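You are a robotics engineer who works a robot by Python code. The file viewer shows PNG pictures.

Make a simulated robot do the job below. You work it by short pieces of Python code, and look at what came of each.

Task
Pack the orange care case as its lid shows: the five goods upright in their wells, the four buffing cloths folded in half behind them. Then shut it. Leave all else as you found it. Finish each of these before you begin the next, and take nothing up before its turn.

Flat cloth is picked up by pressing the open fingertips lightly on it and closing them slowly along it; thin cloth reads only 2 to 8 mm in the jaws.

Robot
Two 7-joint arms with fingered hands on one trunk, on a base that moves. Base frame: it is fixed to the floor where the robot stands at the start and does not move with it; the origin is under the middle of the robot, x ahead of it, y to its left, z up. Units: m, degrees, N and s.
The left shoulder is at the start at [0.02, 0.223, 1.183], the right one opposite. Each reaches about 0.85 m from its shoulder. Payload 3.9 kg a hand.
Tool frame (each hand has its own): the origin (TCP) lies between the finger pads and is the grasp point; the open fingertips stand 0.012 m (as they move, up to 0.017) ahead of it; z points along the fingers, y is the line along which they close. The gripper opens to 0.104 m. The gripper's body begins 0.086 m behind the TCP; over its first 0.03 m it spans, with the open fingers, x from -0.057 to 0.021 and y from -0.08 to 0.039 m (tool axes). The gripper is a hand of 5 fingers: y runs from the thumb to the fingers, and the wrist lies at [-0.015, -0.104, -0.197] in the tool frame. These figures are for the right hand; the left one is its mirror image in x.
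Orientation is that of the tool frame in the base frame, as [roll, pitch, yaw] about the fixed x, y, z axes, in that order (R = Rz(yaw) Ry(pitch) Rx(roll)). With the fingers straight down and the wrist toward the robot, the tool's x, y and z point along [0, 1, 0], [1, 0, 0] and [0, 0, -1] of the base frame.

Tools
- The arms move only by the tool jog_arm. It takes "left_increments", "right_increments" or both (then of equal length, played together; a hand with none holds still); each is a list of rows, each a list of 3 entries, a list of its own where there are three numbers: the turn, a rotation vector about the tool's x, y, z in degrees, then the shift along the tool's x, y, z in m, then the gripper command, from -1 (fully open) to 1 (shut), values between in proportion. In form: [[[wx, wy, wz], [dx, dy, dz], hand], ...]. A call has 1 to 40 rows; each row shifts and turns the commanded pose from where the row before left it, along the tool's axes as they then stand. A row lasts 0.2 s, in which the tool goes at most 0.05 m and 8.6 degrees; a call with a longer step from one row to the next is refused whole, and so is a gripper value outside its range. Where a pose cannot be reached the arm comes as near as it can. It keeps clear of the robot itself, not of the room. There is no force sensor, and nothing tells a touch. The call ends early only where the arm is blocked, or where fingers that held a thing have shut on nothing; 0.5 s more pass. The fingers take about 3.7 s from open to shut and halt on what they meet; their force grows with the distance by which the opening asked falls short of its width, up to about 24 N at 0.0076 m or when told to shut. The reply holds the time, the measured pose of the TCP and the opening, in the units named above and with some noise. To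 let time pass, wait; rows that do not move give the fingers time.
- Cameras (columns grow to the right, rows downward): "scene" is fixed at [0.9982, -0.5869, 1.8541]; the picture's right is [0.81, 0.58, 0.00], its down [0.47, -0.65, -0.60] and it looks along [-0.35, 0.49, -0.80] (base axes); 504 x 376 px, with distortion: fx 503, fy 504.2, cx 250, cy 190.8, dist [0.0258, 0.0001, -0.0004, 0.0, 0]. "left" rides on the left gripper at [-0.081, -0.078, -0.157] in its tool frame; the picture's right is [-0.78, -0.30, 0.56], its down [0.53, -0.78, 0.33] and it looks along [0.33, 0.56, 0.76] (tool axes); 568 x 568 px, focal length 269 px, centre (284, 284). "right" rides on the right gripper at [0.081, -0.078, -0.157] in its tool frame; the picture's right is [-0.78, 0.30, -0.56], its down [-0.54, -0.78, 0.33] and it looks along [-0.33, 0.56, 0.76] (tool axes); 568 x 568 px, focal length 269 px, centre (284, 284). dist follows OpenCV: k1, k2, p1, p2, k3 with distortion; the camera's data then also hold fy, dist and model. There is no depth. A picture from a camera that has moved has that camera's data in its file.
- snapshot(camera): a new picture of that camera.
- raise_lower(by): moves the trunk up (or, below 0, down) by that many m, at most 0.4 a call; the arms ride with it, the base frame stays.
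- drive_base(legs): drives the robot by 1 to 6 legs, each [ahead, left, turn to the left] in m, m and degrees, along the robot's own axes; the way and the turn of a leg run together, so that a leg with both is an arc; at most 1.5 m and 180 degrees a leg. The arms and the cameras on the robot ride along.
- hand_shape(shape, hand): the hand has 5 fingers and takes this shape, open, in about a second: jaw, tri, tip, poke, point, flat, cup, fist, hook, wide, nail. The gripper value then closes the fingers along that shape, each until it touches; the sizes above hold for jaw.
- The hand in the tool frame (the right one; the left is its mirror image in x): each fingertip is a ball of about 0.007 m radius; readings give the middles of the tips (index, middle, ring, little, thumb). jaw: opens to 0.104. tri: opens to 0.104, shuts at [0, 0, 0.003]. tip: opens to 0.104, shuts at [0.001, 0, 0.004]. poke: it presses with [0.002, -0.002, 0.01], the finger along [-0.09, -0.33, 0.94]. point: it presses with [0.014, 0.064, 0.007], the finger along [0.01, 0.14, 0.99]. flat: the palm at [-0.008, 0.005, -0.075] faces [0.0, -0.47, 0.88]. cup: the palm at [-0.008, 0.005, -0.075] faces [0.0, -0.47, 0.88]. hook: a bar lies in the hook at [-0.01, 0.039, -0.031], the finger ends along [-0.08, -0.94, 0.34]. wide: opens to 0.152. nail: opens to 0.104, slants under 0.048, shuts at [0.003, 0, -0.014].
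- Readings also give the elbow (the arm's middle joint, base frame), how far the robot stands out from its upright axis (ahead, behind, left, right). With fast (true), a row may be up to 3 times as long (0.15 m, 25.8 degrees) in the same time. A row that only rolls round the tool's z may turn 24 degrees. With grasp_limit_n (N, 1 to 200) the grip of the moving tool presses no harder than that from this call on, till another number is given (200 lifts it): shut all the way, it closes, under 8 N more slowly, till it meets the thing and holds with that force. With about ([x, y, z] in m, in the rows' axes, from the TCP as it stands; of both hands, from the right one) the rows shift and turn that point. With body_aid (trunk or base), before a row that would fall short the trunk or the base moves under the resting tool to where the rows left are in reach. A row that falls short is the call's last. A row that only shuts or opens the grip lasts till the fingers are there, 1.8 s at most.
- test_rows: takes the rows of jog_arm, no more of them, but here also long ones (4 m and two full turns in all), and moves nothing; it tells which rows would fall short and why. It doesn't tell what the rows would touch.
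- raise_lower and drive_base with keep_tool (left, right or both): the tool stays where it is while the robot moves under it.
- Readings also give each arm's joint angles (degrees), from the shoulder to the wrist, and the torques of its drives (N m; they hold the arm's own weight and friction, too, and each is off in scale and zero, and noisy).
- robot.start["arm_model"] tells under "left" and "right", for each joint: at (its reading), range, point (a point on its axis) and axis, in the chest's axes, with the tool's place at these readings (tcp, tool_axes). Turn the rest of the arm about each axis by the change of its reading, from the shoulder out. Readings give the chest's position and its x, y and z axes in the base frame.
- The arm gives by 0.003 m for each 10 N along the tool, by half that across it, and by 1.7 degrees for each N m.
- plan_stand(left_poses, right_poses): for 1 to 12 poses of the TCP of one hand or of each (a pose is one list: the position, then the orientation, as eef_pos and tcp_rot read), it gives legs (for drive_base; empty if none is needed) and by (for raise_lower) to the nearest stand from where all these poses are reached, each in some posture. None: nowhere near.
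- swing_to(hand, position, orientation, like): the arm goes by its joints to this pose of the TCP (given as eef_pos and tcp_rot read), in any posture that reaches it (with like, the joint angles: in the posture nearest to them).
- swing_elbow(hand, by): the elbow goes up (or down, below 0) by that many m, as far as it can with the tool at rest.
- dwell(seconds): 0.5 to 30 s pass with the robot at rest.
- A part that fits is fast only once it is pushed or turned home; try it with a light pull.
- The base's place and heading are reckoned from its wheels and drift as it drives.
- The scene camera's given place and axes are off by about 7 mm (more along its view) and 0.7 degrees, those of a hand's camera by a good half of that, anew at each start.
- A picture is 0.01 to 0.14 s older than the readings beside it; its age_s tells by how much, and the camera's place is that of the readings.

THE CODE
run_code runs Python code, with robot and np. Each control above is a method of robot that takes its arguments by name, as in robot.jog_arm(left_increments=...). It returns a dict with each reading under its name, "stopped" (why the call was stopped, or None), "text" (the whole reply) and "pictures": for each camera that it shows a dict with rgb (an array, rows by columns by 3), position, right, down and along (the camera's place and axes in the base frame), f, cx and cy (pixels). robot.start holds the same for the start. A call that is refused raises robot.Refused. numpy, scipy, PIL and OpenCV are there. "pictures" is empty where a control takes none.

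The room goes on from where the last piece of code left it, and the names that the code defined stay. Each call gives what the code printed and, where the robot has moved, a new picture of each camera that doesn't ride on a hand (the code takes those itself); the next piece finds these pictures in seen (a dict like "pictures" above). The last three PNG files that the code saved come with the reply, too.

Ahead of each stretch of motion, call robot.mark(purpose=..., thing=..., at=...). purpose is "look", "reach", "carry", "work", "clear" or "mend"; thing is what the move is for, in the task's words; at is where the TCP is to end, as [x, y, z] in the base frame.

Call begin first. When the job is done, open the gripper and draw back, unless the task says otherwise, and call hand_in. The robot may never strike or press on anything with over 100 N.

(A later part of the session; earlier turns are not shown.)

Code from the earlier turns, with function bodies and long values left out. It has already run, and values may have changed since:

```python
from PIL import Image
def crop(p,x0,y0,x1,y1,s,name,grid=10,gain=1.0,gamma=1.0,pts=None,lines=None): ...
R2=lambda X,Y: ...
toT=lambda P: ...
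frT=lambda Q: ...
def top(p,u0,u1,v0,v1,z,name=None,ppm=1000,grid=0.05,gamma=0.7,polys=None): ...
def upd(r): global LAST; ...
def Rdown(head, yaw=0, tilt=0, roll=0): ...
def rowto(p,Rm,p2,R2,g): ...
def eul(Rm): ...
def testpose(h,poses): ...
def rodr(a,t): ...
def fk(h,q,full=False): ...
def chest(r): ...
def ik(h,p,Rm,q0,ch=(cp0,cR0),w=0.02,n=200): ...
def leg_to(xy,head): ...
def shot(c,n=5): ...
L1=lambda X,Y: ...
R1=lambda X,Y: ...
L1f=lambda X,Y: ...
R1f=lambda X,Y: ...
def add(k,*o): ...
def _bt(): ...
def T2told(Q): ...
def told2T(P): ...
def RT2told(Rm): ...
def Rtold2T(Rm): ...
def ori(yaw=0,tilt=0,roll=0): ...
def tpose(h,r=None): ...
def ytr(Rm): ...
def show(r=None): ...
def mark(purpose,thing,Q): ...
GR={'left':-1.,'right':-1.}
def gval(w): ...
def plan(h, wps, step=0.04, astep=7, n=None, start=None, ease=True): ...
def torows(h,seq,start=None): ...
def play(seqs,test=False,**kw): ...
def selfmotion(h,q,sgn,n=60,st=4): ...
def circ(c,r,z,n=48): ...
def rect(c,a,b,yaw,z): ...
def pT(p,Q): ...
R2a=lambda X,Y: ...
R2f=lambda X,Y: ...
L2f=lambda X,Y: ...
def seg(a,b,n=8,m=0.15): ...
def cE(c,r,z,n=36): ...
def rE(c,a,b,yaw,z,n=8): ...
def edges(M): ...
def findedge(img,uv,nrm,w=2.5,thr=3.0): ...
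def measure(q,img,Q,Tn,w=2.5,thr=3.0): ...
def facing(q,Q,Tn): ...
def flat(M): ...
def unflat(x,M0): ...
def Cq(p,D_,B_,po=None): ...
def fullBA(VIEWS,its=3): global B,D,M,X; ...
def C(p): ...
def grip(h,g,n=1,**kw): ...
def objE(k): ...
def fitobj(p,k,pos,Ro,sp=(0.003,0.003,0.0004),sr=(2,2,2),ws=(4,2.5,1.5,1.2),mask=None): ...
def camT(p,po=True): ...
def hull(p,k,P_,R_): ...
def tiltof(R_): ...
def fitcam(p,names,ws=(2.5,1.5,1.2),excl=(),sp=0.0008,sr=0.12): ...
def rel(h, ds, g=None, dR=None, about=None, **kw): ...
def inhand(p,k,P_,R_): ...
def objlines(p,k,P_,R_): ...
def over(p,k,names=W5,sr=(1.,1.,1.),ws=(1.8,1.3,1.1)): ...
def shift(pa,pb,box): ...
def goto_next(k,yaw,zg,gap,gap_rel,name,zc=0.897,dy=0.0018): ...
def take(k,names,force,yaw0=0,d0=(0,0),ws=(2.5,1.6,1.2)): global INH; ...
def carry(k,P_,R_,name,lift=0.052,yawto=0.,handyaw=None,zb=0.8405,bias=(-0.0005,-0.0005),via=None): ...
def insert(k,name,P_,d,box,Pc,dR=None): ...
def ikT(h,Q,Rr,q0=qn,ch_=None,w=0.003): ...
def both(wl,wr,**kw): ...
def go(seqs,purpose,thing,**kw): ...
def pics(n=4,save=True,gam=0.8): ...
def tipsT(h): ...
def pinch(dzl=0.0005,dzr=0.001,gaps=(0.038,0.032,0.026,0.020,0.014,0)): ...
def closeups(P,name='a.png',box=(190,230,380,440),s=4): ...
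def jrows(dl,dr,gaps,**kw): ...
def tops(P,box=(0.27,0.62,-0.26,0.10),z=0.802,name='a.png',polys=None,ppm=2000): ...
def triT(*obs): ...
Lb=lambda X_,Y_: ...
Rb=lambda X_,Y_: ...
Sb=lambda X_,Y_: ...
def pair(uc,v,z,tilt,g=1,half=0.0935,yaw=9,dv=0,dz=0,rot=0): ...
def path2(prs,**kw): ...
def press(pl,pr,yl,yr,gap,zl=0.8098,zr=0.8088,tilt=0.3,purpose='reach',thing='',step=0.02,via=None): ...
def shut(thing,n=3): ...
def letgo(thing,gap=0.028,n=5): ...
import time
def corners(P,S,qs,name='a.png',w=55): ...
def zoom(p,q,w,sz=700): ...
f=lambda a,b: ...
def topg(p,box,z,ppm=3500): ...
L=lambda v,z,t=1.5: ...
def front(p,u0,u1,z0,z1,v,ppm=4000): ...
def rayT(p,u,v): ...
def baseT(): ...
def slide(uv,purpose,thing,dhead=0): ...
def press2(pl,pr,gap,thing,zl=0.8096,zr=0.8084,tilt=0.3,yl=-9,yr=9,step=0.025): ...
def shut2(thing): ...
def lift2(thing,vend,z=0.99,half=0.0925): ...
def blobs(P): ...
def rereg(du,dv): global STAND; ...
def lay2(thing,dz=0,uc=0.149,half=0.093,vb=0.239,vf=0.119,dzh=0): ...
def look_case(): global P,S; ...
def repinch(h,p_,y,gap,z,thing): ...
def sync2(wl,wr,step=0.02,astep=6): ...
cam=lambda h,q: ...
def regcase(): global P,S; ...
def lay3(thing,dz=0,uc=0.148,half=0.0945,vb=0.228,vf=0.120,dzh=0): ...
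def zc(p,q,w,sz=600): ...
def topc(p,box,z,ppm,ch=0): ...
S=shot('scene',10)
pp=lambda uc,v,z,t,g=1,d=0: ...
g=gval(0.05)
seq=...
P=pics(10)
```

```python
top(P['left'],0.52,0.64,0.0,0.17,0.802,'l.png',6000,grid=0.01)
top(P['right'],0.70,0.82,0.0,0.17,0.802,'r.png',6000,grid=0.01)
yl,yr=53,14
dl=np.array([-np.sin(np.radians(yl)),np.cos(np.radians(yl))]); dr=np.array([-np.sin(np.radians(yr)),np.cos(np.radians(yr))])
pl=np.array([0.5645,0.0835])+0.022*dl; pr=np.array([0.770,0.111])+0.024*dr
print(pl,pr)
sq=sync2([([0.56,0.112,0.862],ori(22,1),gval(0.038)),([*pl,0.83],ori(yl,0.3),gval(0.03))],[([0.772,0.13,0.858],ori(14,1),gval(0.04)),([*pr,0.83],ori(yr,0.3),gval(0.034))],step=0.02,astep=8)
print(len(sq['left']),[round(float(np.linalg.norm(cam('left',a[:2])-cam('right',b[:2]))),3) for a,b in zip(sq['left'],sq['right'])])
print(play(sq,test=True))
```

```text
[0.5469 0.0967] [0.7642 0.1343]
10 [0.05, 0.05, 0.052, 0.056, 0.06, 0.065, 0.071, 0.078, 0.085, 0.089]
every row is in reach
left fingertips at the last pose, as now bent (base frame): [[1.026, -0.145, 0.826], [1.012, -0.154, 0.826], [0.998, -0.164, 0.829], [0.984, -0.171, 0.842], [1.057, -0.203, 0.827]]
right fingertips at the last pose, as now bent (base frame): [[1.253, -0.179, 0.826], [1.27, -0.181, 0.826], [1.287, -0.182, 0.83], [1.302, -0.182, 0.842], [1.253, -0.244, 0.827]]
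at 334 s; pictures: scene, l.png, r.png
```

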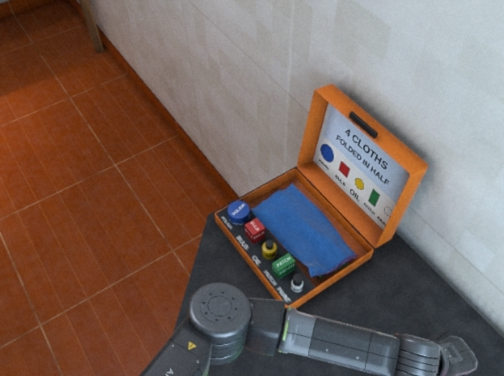

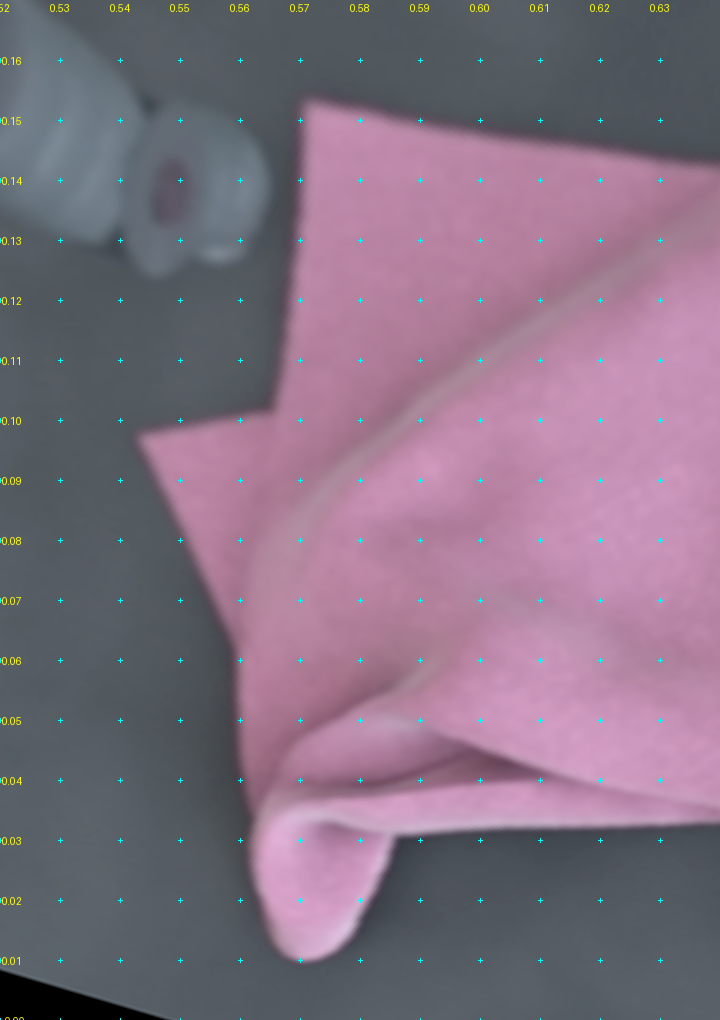

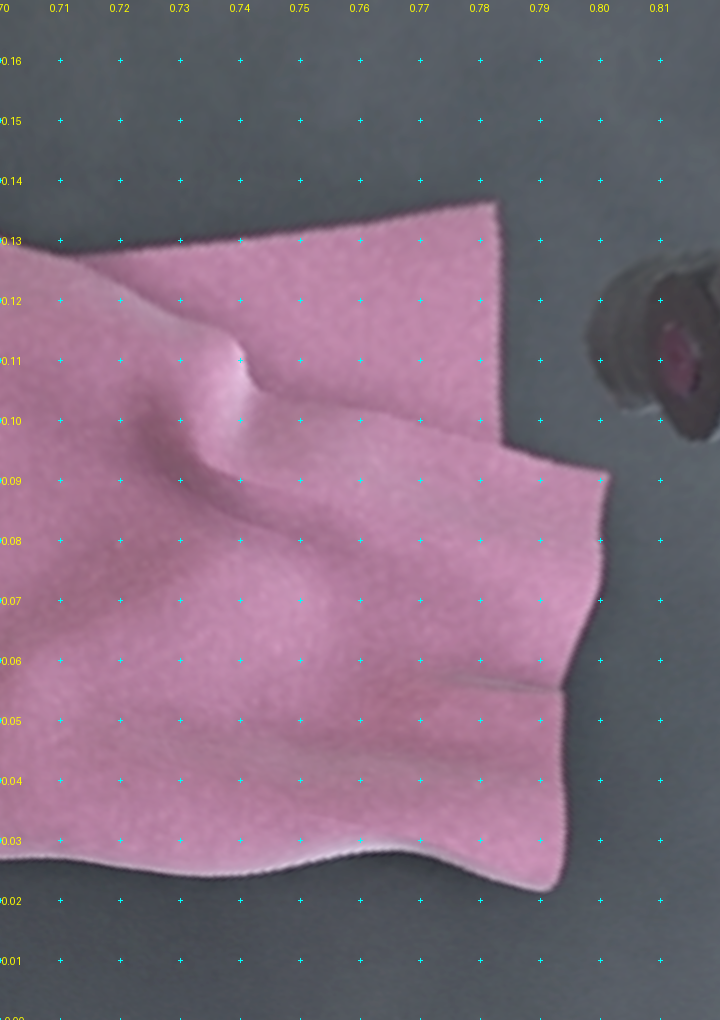

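```python
Pl=shot('left',40); Pr=shot('right',40)
def enh(p,box,ppm=7000):
    a=top(p,*box,0.803,None,ppm).astype(float); gq=a.mean(2); m=(a[...,0]-a[...,1])>25
    lo,hi=np.percentile(gq[m],[3,97]); return (255*np.clip((gq-lo)/(hi-lo),0,1)).astype(np.uint8)
Image.fromarray(np.hstack([enh(Pl,(0.53,0.69,0.05,0.16),5000),enh(Pr,(0.53,0.69,0.05,0.16),5000)])).save('l.png')
Image.fromarray(enh(Pl,(0.53,0.80,0.0,0.17),5000)).save('r.png')
```

```text
at 334 s; pictures: l.png, r.png
```

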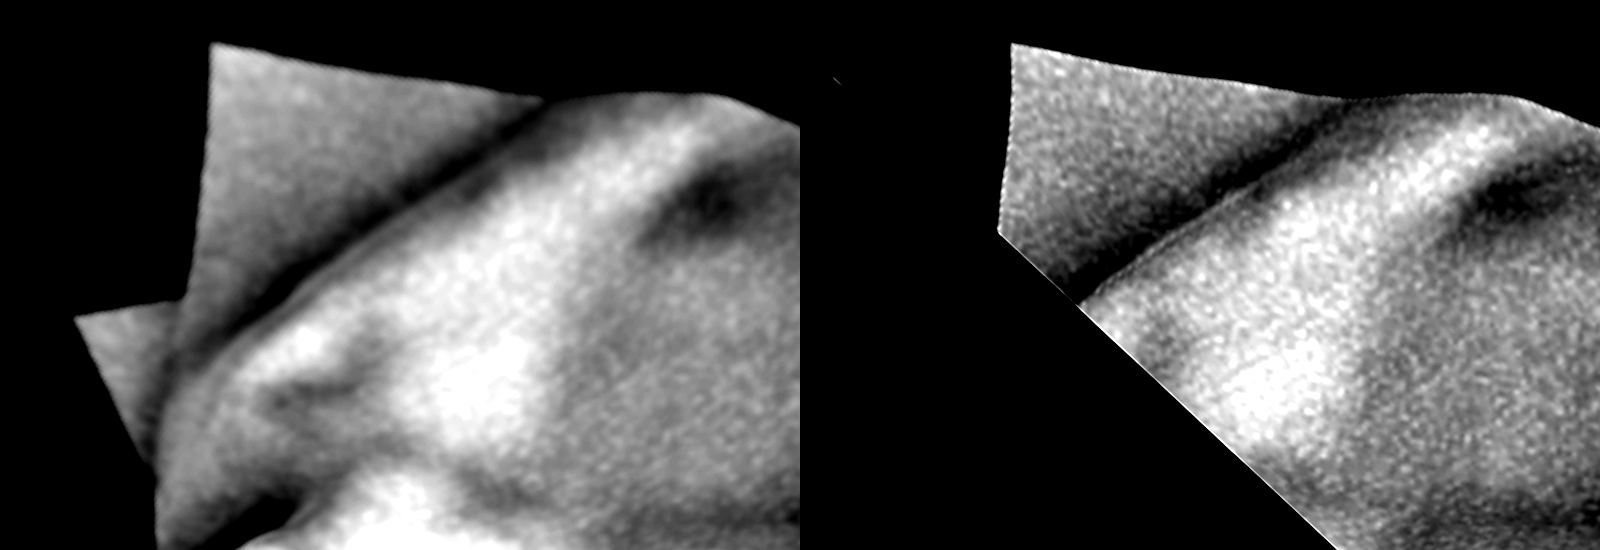

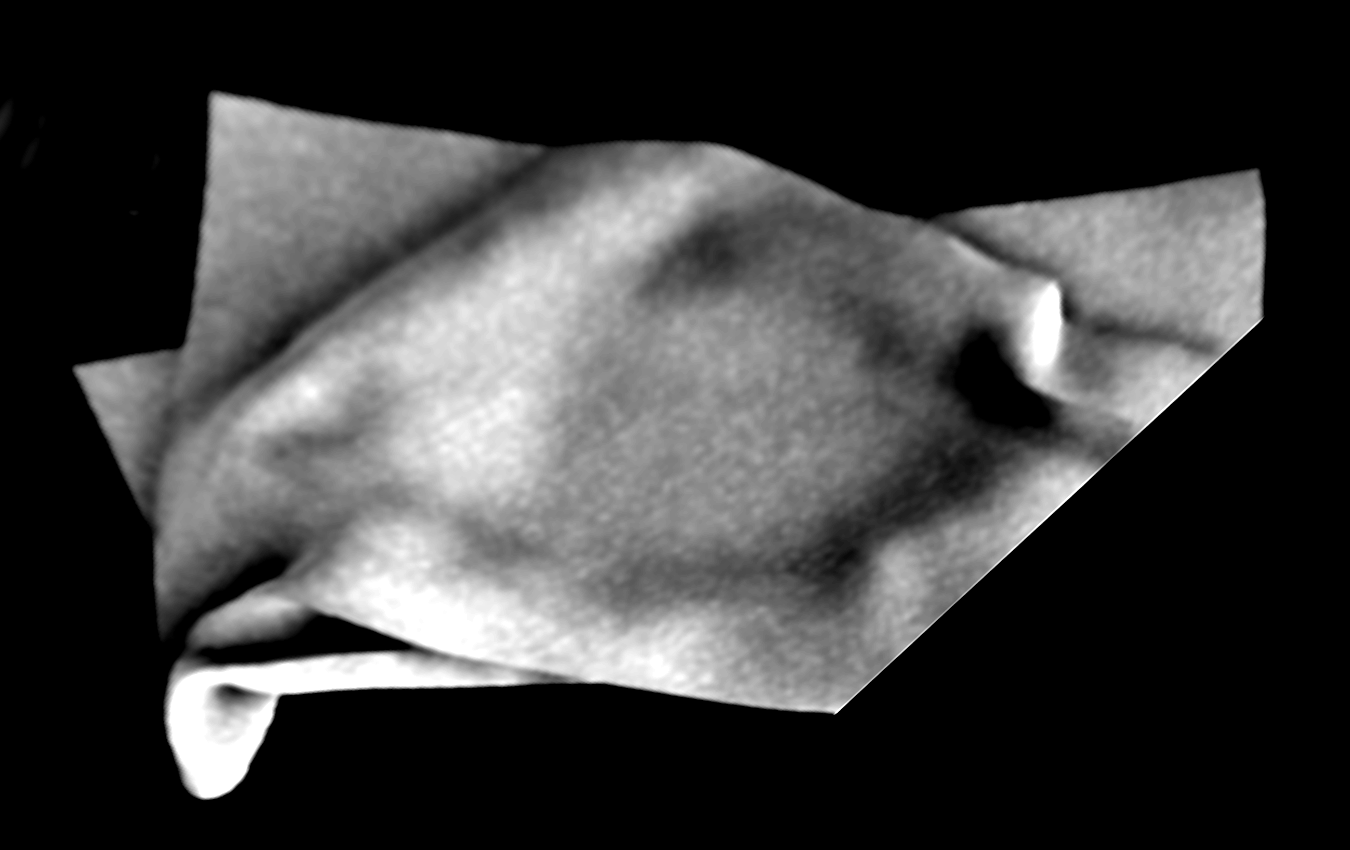

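```python
yl,yr=-20,-25
dl=np.array([-np.sin(np.radians(yl)),np.cos(np.radians(yl))]); dr=np.array([-np.sin(np.radians(yr)),np.cos(np.radians(yr))])
pl=np.array([0.5815,0.127])+0.024*dl; pr=np.array([0.7905,0.0705])+0.023*dr
print(pl,pr)
sq=sync2([([0.588,0.147,0.858],ori(-19,1),gval(0.04)),([*pl,0.826],ori(yl,0.3),gval(0.034))],[([0.792,0.102,0.858],ori(-8,1),gval(0.04)),([*pr,0.826],ori(yr,0.3),gval(0.032))],step=0.02,astep=7)
print(len(sq['left']),[round(float(np.linalg.norm(cam('left',a[:2])-cam('right',b[:2]))),3) for a,b in zip(sq['left'],sq['right'])])
go(sq,'mend','pink cloth')
time.sleep(0.6); P=pics(12)
print(tipsT('left'),tipsT('right'))
top(P['left'],0.53,0.65,0.07,0.20,0.802,'l.png',6000,grid=0.01)
top(P['right'],0.73,0.85,0.02,0.15,0.802,'r.png',6000,grid=0.01)
```

```text
[0.5897 0.1496] [0.8002 0.0913]
7 [0.053, 0.059, 0.063, 0.061, 0.058, 0.056, 0.055]
left [0.5895 0.1491 0.8257] ytr [-19.66  -0.1   -0.2 ] gap 0.036 q [72.8, 27.2, -85.1, 65.1, 59.9, -45.0, 27.4]
right [0.7996 0.0914 0.8259] ytr [-25.16   0.2   -0.2 ] gap 0.0339 q [70.4, 15.8, -85.6, 75.4, 32.7, -81.5, 89.6]
t 335.5 stopped None {"left joints allow a turn about the tool's z of": [50.0, -90.0], "right joints allow a turn about the tool's z of": [60.0, -120.0]}
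[[0.6037 0.1694 0.8217]
 [0.5872 0.1755 0.8219]
 [0.572  0.1819 0.8246]
 [0.5582 0.1887 0.8382]
 [0.5808 0.1255 0.8225]] [[0.8044 0.1156 0.824 ]
 [0.8188 0.1071 0.8214]
 [0.8353 0.1014 0.8259]
 [0.8497 0.0973 0.8383]
 [0.7898 0.0696 0.823 ]]
at 336 s; pictures: scene, right.png, l.png, r.png
```

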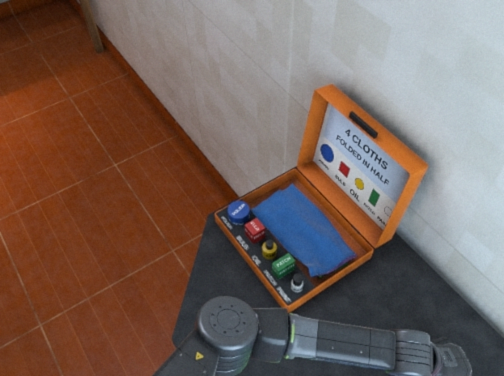

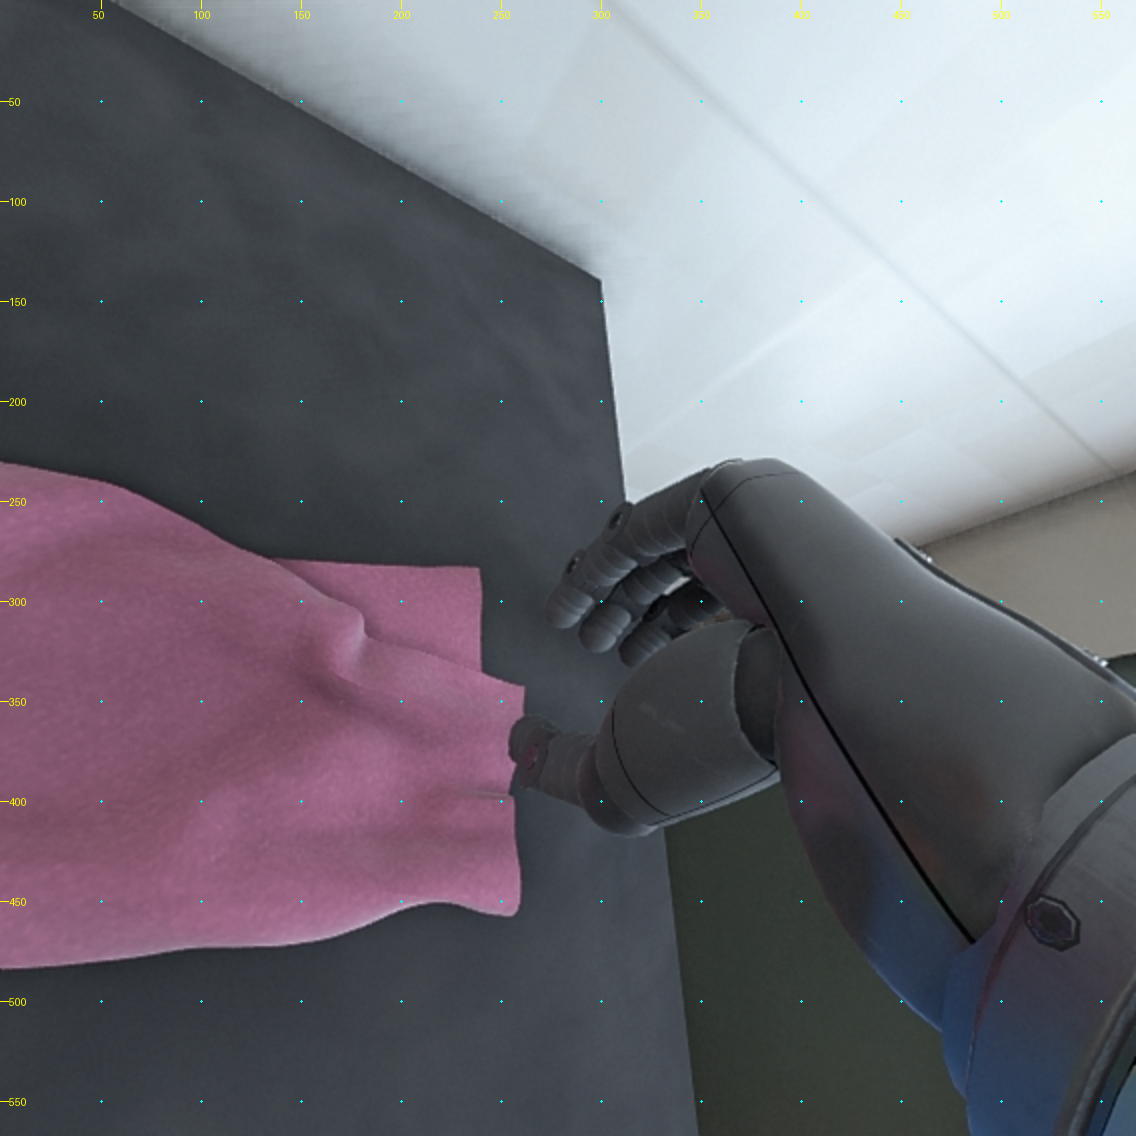

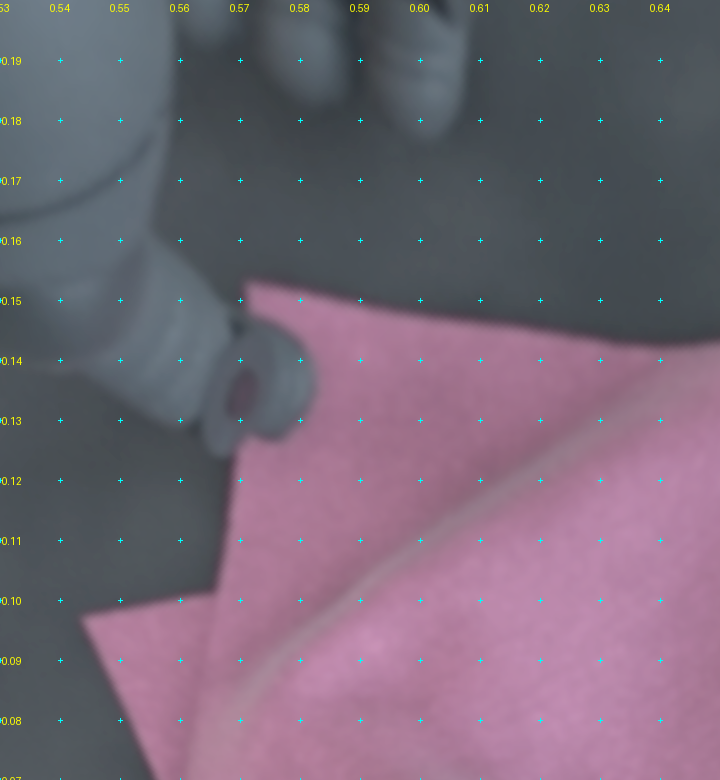

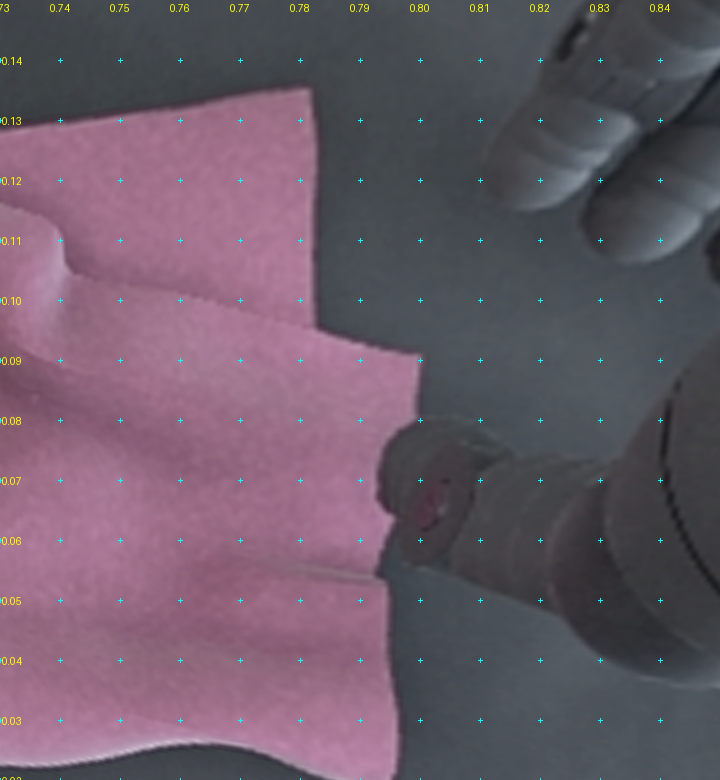

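```python
pl=np.array([0.5895,0.1491]); pr=np.array([0.7990,0.0912])
sq={'left':[(np.array([*pl,z]),ori(yl,0.6),GR['left']) for z in (0.818,0.813,0.8105,0.8084)],'right':[(np.array([*pr,z]),ori(yr,0.6),GR['right']) for z in (0.818,0.813,0.810,0.8076)]}
r=go(sq,'mend','pink cloth'); print(tipsT('left')[[0,1,2,4]],tipsT('right')[[0,1,2,4]])
mark('mend','pink cloth',tpose('right')[0]); rows=[[[0,0,0],[0,0,0],1]]*2
r=upd(robot.jog_arm(left_increments=rows,right_increments=rows)); GR['left']=GR['right']=1.; show()
print(tipsT('left')[[0,1,2,4]],tipsT('right')[[0,1,2,4]])
P=pics(10,False)
crop(P['left'],200,250,400,450,4,'l.png',grid=0,gamma=0.8); crop(P['right'],170,250,370,450,4,'r.png',grid=0,gamma=0.8)
```

```text
left [0.5901 0.149  0.8124] ytr [-20.16   1.     0.  ] gap 0.0343 q [71.9, 26.8, -86.8, 63.8, 59.3, -41.7, 27.7]
right [0.7991 0.0912 0.8108] ytr [-24.56   0.6    0.3 ] gap 0.0339 q [69.6, 15.5, -87.3, 74.0, 31.9, -78.7, 90.7]
t 336.9 stopped None {"left joints allow a turn about the tool's z of": [50.0, -90.0], "right joints allow a turn about the tool's z of": [60.0, -120.0]}
[[0.6044 0.1693 0.8088]
 [0.588  0.1755 0.8091]
 [0.5729 0.182  0.8118]
 [0.5812 0.1256 0.8088]] [[0.8026 0.1146 0.8078]
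 [0.8181 0.1071 0.8064]
 [0.8346 0.1016 0.8107]
 [0.7895 0.0694 0.8077]]
left [0.5895 0.1487 0.81  ] ytr [-20.16   1.     0.  ] gap 0.0 q [71.7, 26.9, -86.8, 63.9, 59.1, -41.5, 27.8]
right [0.7989 0.0911 0.8086] ytr [-24.56   0.7    0.2 ] gap 0.0 q [69.4, 15.5, -87.5, 74.0, 31.7, -78.6, 90.9]
t 339.6 stopped None {"left joints allow a turn about the tool's z of": [50.0, -90.0], "right joints allow a turn about the tool's z of": [60.0, -120.0]}
[[0.5944 0.1438 0.8082]
 [0.5805 0.1485 0.8082]
 [0.5633 0.1574 0.8093]
 [0.5867 0.1408 0.8098]] [[0.7925 0.0922 0.8065]
 [0.8086 0.0824 0.807 ]
 [0.8241 0.0801 0.8086]
 [0.7971 0.083  0.8072]]
at 340 s; pictures: scene, l.png, r.png
```

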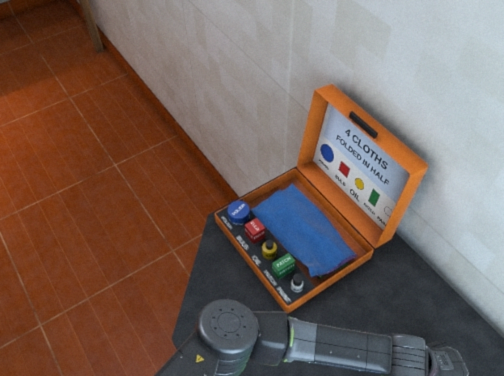

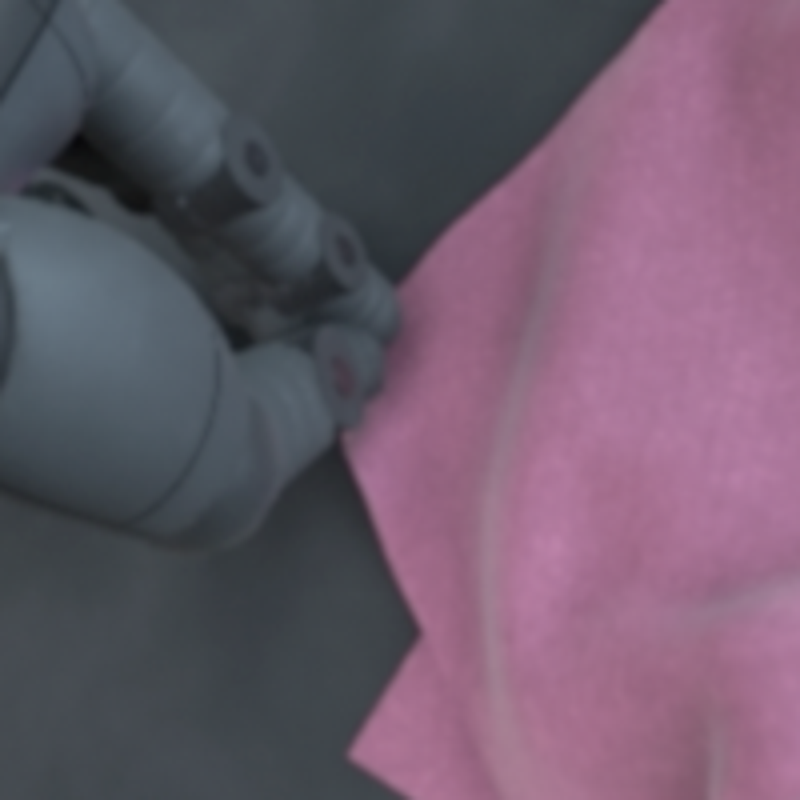

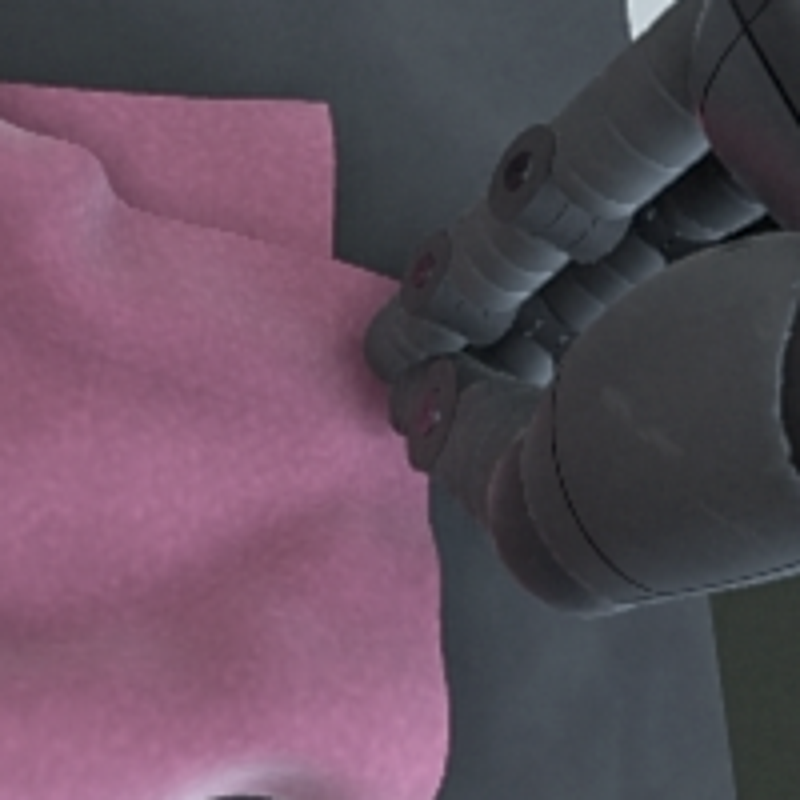

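```python
sq={h:[(tpose(h)[0]*[1,1,0]+[0,0,z],tpose(h)[1],1) for z in (0.814,0.821,0.827,0.829)] for h in ['left','right']}
go(sq,'mend','pink cloth')
time.sleep(0.5); P=pics(10,False)
a=crop(P['left'],200,250,400,450,4,'l.png',grid=0,gamma=0.8); b=crop(P['right'],170,250,370,450,4,'r.png',grid=0,gamma=0.8)
tops(P,(0.50,0.84,0.0,0.24),0.803,'tt.png')
```

```text
left [0.5892 0.1492 0.8271] ytr [-20.16   1.     0.  ] gap 0.0 q [73.1, 27.9, -86.1, 66.2, 59.3, -43.6, 28.2]
right [0.7992 0.0916 0.828 ] ytr [-24.66   0.7    0.1 ] gap 0.0 q [70.8, 16.2, -86.3, 76.2, 32.7, -81.0, 90.2]
t 341.0 stopped None {"left joints allow a turn about the tool's z of": [50.0, -90.0], "right joints allow a turn about the tool's z of": [60.0, -130.0]}
at 341 s; pictures: scene, l.png, r.png, tt.png
```

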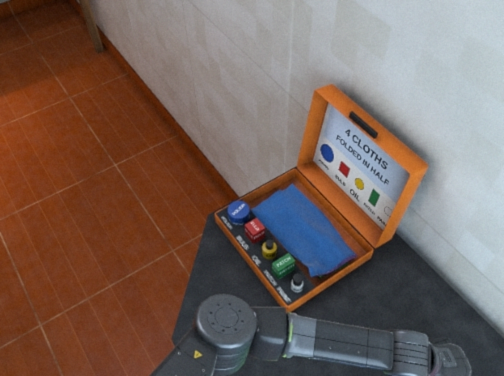

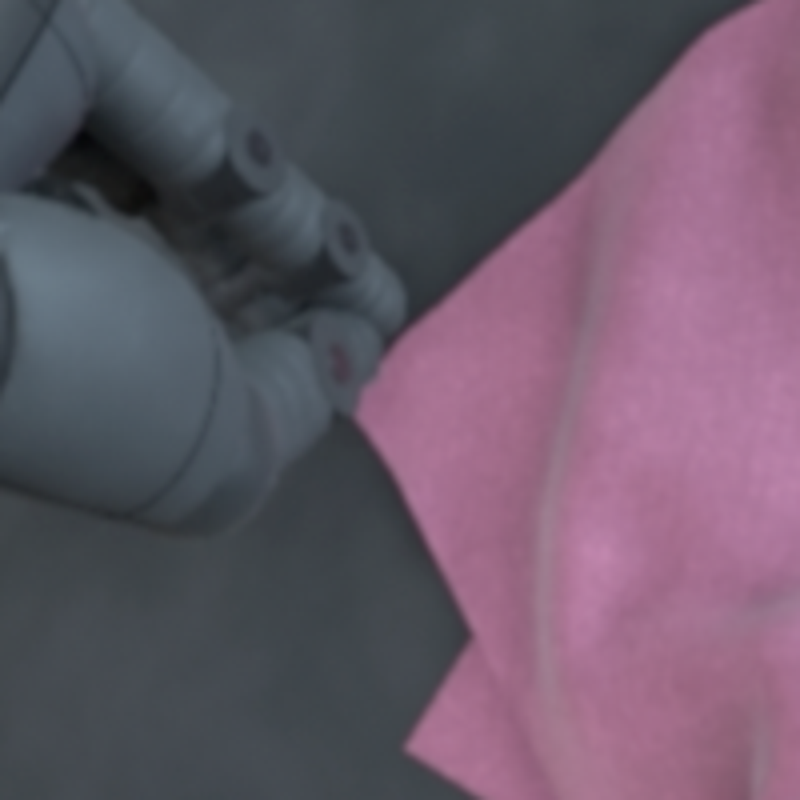

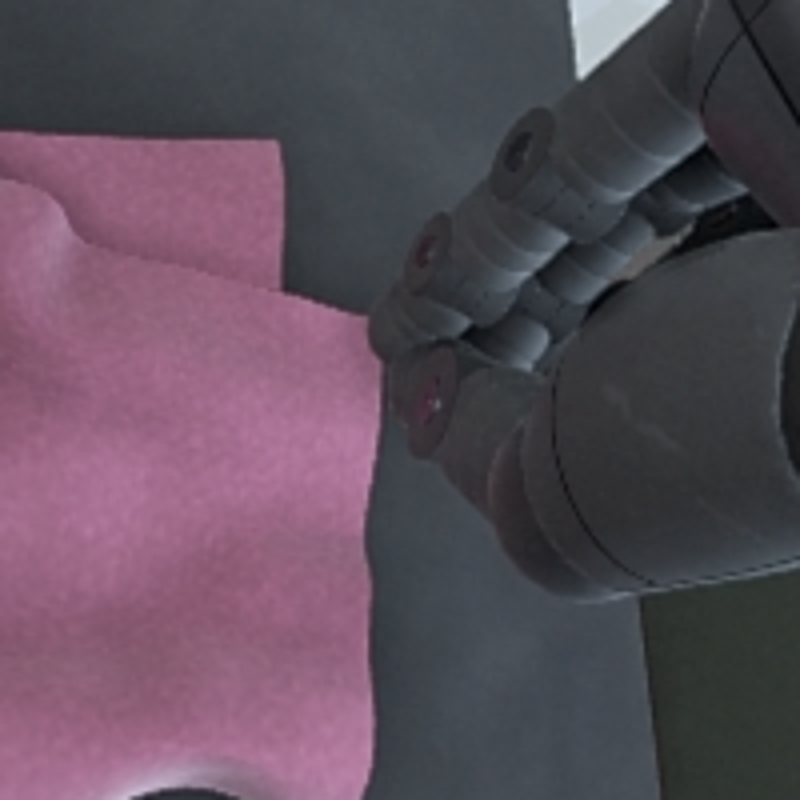

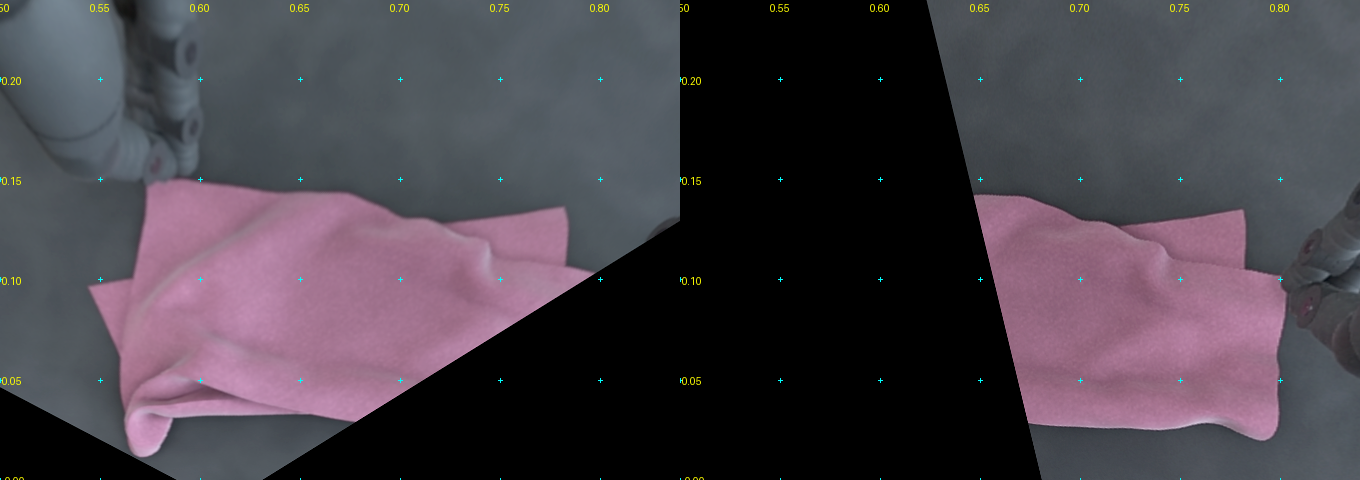

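```python
import linecache
print(press2.__code__.co_filename, lay3.__code__.co_filename, pics.__code__.co_filename)
stem=re.sub(r'\d+','',press2.__code__.co_filename) if 're' in globals() else None
import re
stem=re.sub(r'\d+','',press2.__code__.co_filename)
ks=[k for k in linecache.cache if re.sub(r'\d+','',k)==stem]
print(len(ks))
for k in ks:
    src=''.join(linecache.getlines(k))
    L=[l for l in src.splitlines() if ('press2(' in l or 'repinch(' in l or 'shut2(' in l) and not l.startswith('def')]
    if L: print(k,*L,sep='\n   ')
```

```text
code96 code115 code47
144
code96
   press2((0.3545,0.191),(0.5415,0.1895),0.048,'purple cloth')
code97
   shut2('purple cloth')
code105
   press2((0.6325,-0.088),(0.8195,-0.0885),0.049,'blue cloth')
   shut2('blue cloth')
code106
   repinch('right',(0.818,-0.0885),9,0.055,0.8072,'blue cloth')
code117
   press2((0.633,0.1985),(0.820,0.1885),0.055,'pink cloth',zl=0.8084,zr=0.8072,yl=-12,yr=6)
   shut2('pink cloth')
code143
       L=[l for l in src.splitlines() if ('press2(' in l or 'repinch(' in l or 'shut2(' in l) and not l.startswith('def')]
at 341 s; pictures: none, as the robot has not moved
```

```python
al,ar=np.array([0.587,0.135]),np.array([0.7995,0.0925]); bl,br=np.array([0.582,0.178]),np.array([0.8065,0.186])
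L=[(np.array([0.588,0.141,0.823]),ori(-20,0.6),1),(np.array([*al,0.817]),ori(-20,0.6),1),(np.array([*al,0.812]),ori(-20,0.6),1),(np.array([*al,0.8086]),ori(-20,0.6),1),(np.array([*al,0.8086]),ori(-20,0.6),1)]
Rr_=[(np.array([*ar,z]),ori(-25,0.6),1) for z in (0.823,0.817,0.812,0.8076,0.8076)]
for s in (0.06,0.16,0.28,0.40,0.52,0.64,0.76,0.87,0.96,1.0):
    L.append((np.array([*(al+(bl-al)*s),0.8086]),ori(-20+8*s,0.6),1)); Rr_.append((np.array([*(ar+(br-ar)*s),0.8076]),ori(-25+10*s,0.6),1))
print([round(float(np.linalg.norm(cam('left',a)-cam('right',b))),3) for a,b in zip(L,Rr_)])
r=go({'left':L,'right':Rr_},'mend','pink cloth'); print(tipsT('left')[[0,1,2,4]],tipsT('right')[[0,1,2,4]])
time.sleep(0.5); P=pics(10)
tops(P,(0.50,0.84,0.0,0.24),0.803,'tt.png')
```

```text
[0.058, 0.061, 0.061, 0.061, 0.061, 0.062, 0.063, 0.065, 0.067, 0.069, 0.071, 0.073, 0.076, 0.078, 0.078]
left [0.583  0.1773 0.8111] ytr [-12.06   0.3   -0.2 ] gap 0.0 q [71.9, 21.5, -84.6, 54.0, 57.3, -43.7, 31.4]
right [0.8069 0.1852 0.8088] ytr [-14.96   0.3   -0.1 ] gap 0.0 q [72.2, 4.8, -84.4, 41.4, 39.7, -57.7, 65.1]
t 344.5 stopped None {"left joints allow a turn about the tool's z of": [40.0, -70.0], "right joints allow a turn about the tool's z of": [20.0, -50.0]}
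[[0.5888 0.1768 0.8081]
 [0.5701 0.1759 0.8083]
 [0.5552 0.1814 0.8109]
 [0.5805 0.1715 0.8089]] [[0.8007 0.1859 0.8056]
 [0.8183 0.1798 0.8059]
 [0.8339 0.1779 0.8088]
 [0.8072 0.1813 0.8094]]
at 345 s; pictures: scene, left.png, right.png, tt.png
```

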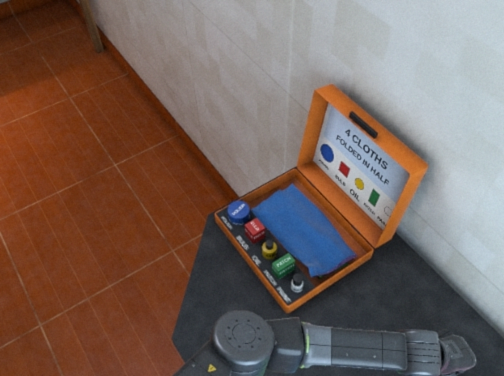

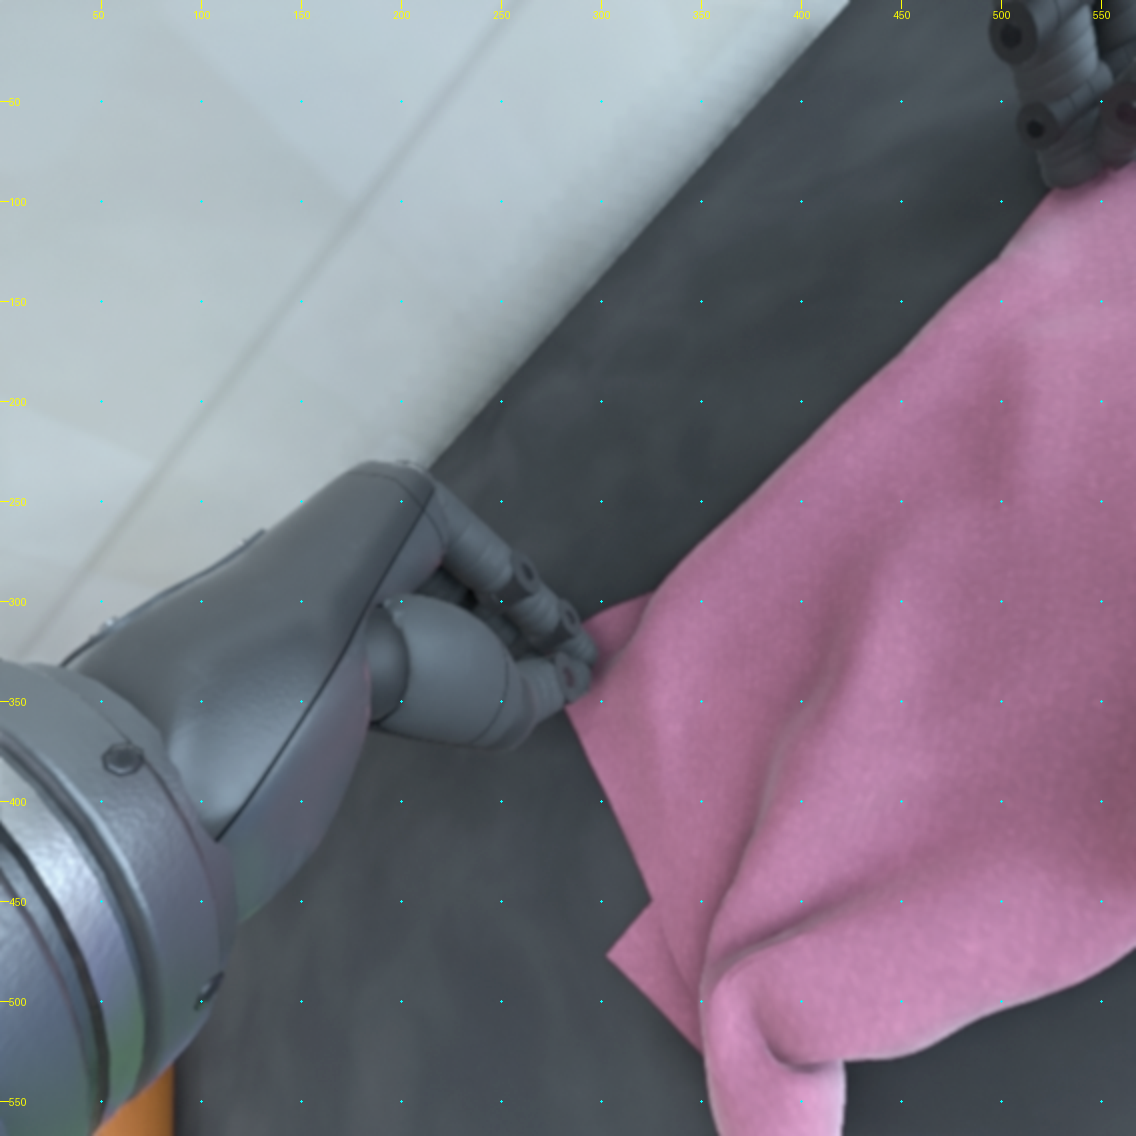

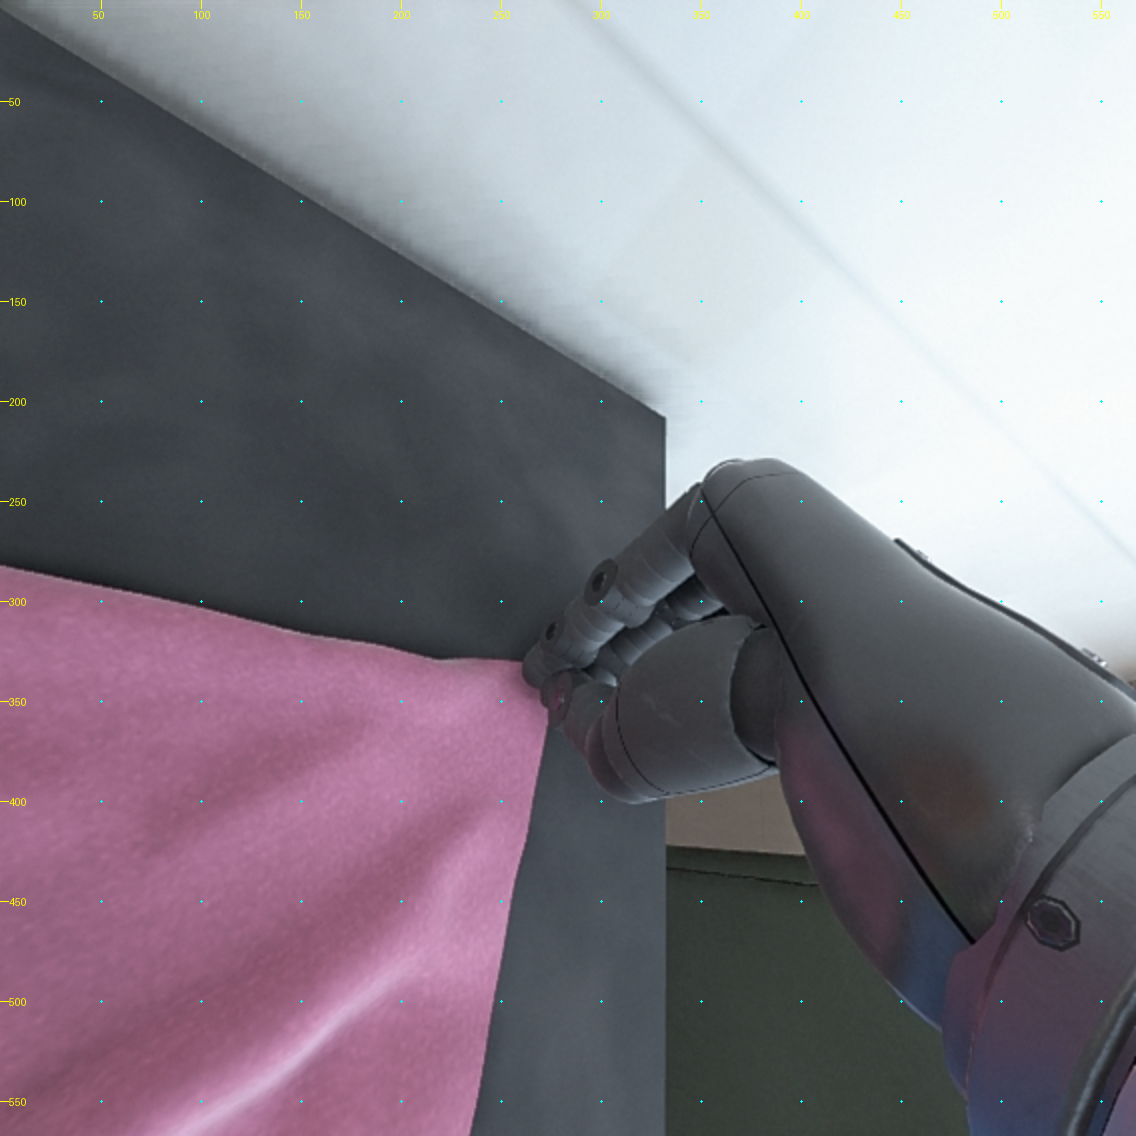

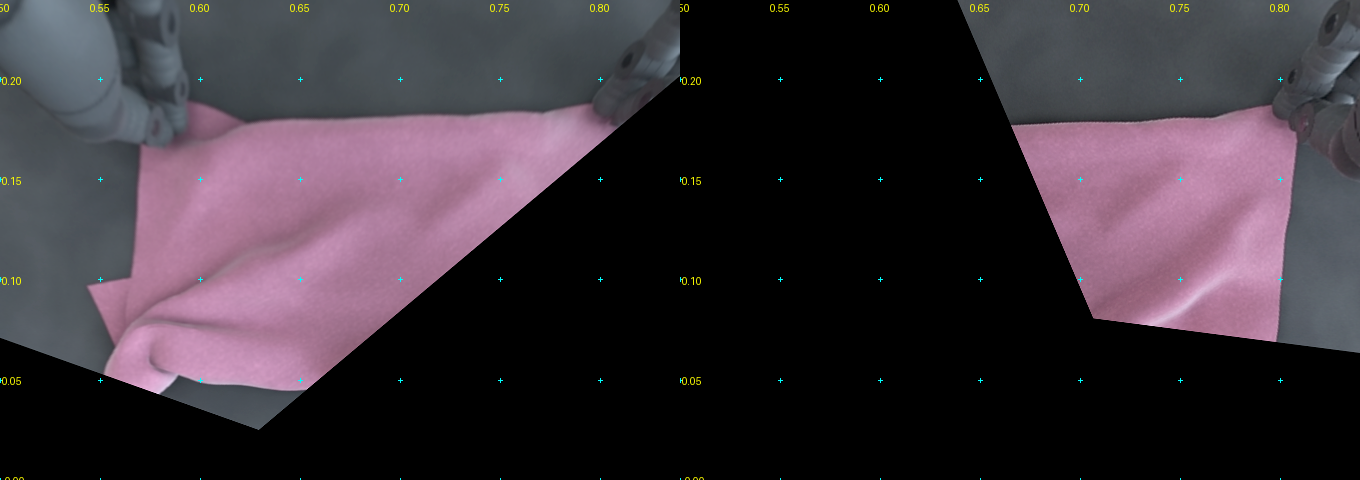

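```python
yl,yr=-10,-4; g=gval(0.050); pl=np.array([0.588,0.151]); pr=np.array([0.7945,0.149])
a,b=tpose('left')[0][:2],tpose('right')[0][:2]
L=[(np.array([*a,0.817]),ori(-12,0.6),1),(np.array([*a,0.824]),ori(-12,0.6),gval(0.02))]; Rr_=[(np.array([*b,0.816]),ori(-15,0.6),1),(np.array([*b,0.824]),ori(-15,0.6),gval(0.02))]
for s,z in ((0.15,0.830),(0.35,0.834),(0.55,0.836),(0.72,0.836),(0.86,0.835),(0.95,0.833),(1,0.831),(1,0.829)):
    L.append((np.array([*(a+(pl-a)*s),z]),ori(-12+2*s,0.6),g)); Rr_.append((np.array([*(b+(pr-b)*s),z]),ori(-15+11*s,0.6),g))
print([round(float(np.linalg.norm(cam('left',a)-cam('right',b))),3) for a,b in zip(L,Rr_)])
r=go({'left':L,'right':Rr_},'mend','pink cloth'); print(tipsT('left')[[0,1,2,4]],tipsT('right')[[0,1,2,4]])
time.sleep(0.5); P=pics(25,False)
top(P['left'],0.53,0.65,0.05,0.22,0.802,'l.png',5000,grid=0.01)
top(P['right'],0.72,0.84,0.05,0.22,0.802,'r.png',5000,grid=0.01)
Image.fromarray(np.hstack([enh(P['left'],(0.53,0.69,0.03,0.2),4000),enh(P['right'],(0.67,0.83,0.03,0.2),4000)])).save('tt.png')
```

```text
[0.078, 0.078, 0.074, 0.069, 0.065, 0.061, 0.059, 0.057, 0.057, 0.057]
left [0.5875 0.1511 0.8262] ytr [-9.76  0.8   0.  ] gap 0.0479 q [73.2, 26.7, -86.8, 67.4, 50.3, -48.6, 44.6]
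right [0.7946 0.149  0.8273] ytr [-3.96  0.8   0.  ] gap 0.0493 q [72.9, 14.7, -86.2, 62.7, 40.1, -59.9, 63.9]
t 346.9 stopped None {"left joints allow a turn about the tool's z of": [60.0, -80.0], "right joints allow a turn about the tool's z of": [50.0, -70.0]}
[[0.5984 0.1801 0.8225]
 [0.5824 0.1848 0.8221]
 [0.5653 0.1879 0.8267]
 [0.5824 0.1182 0.8233]] [[0.7907 0.1816 0.8244]
 [0.8076 0.1798 0.8234]
 [0.8244 0.1794 0.8276]
 [0.7922 0.1157 0.8239]]
at 347 s; pictures: scene, l.png, r.png, tt.png
```

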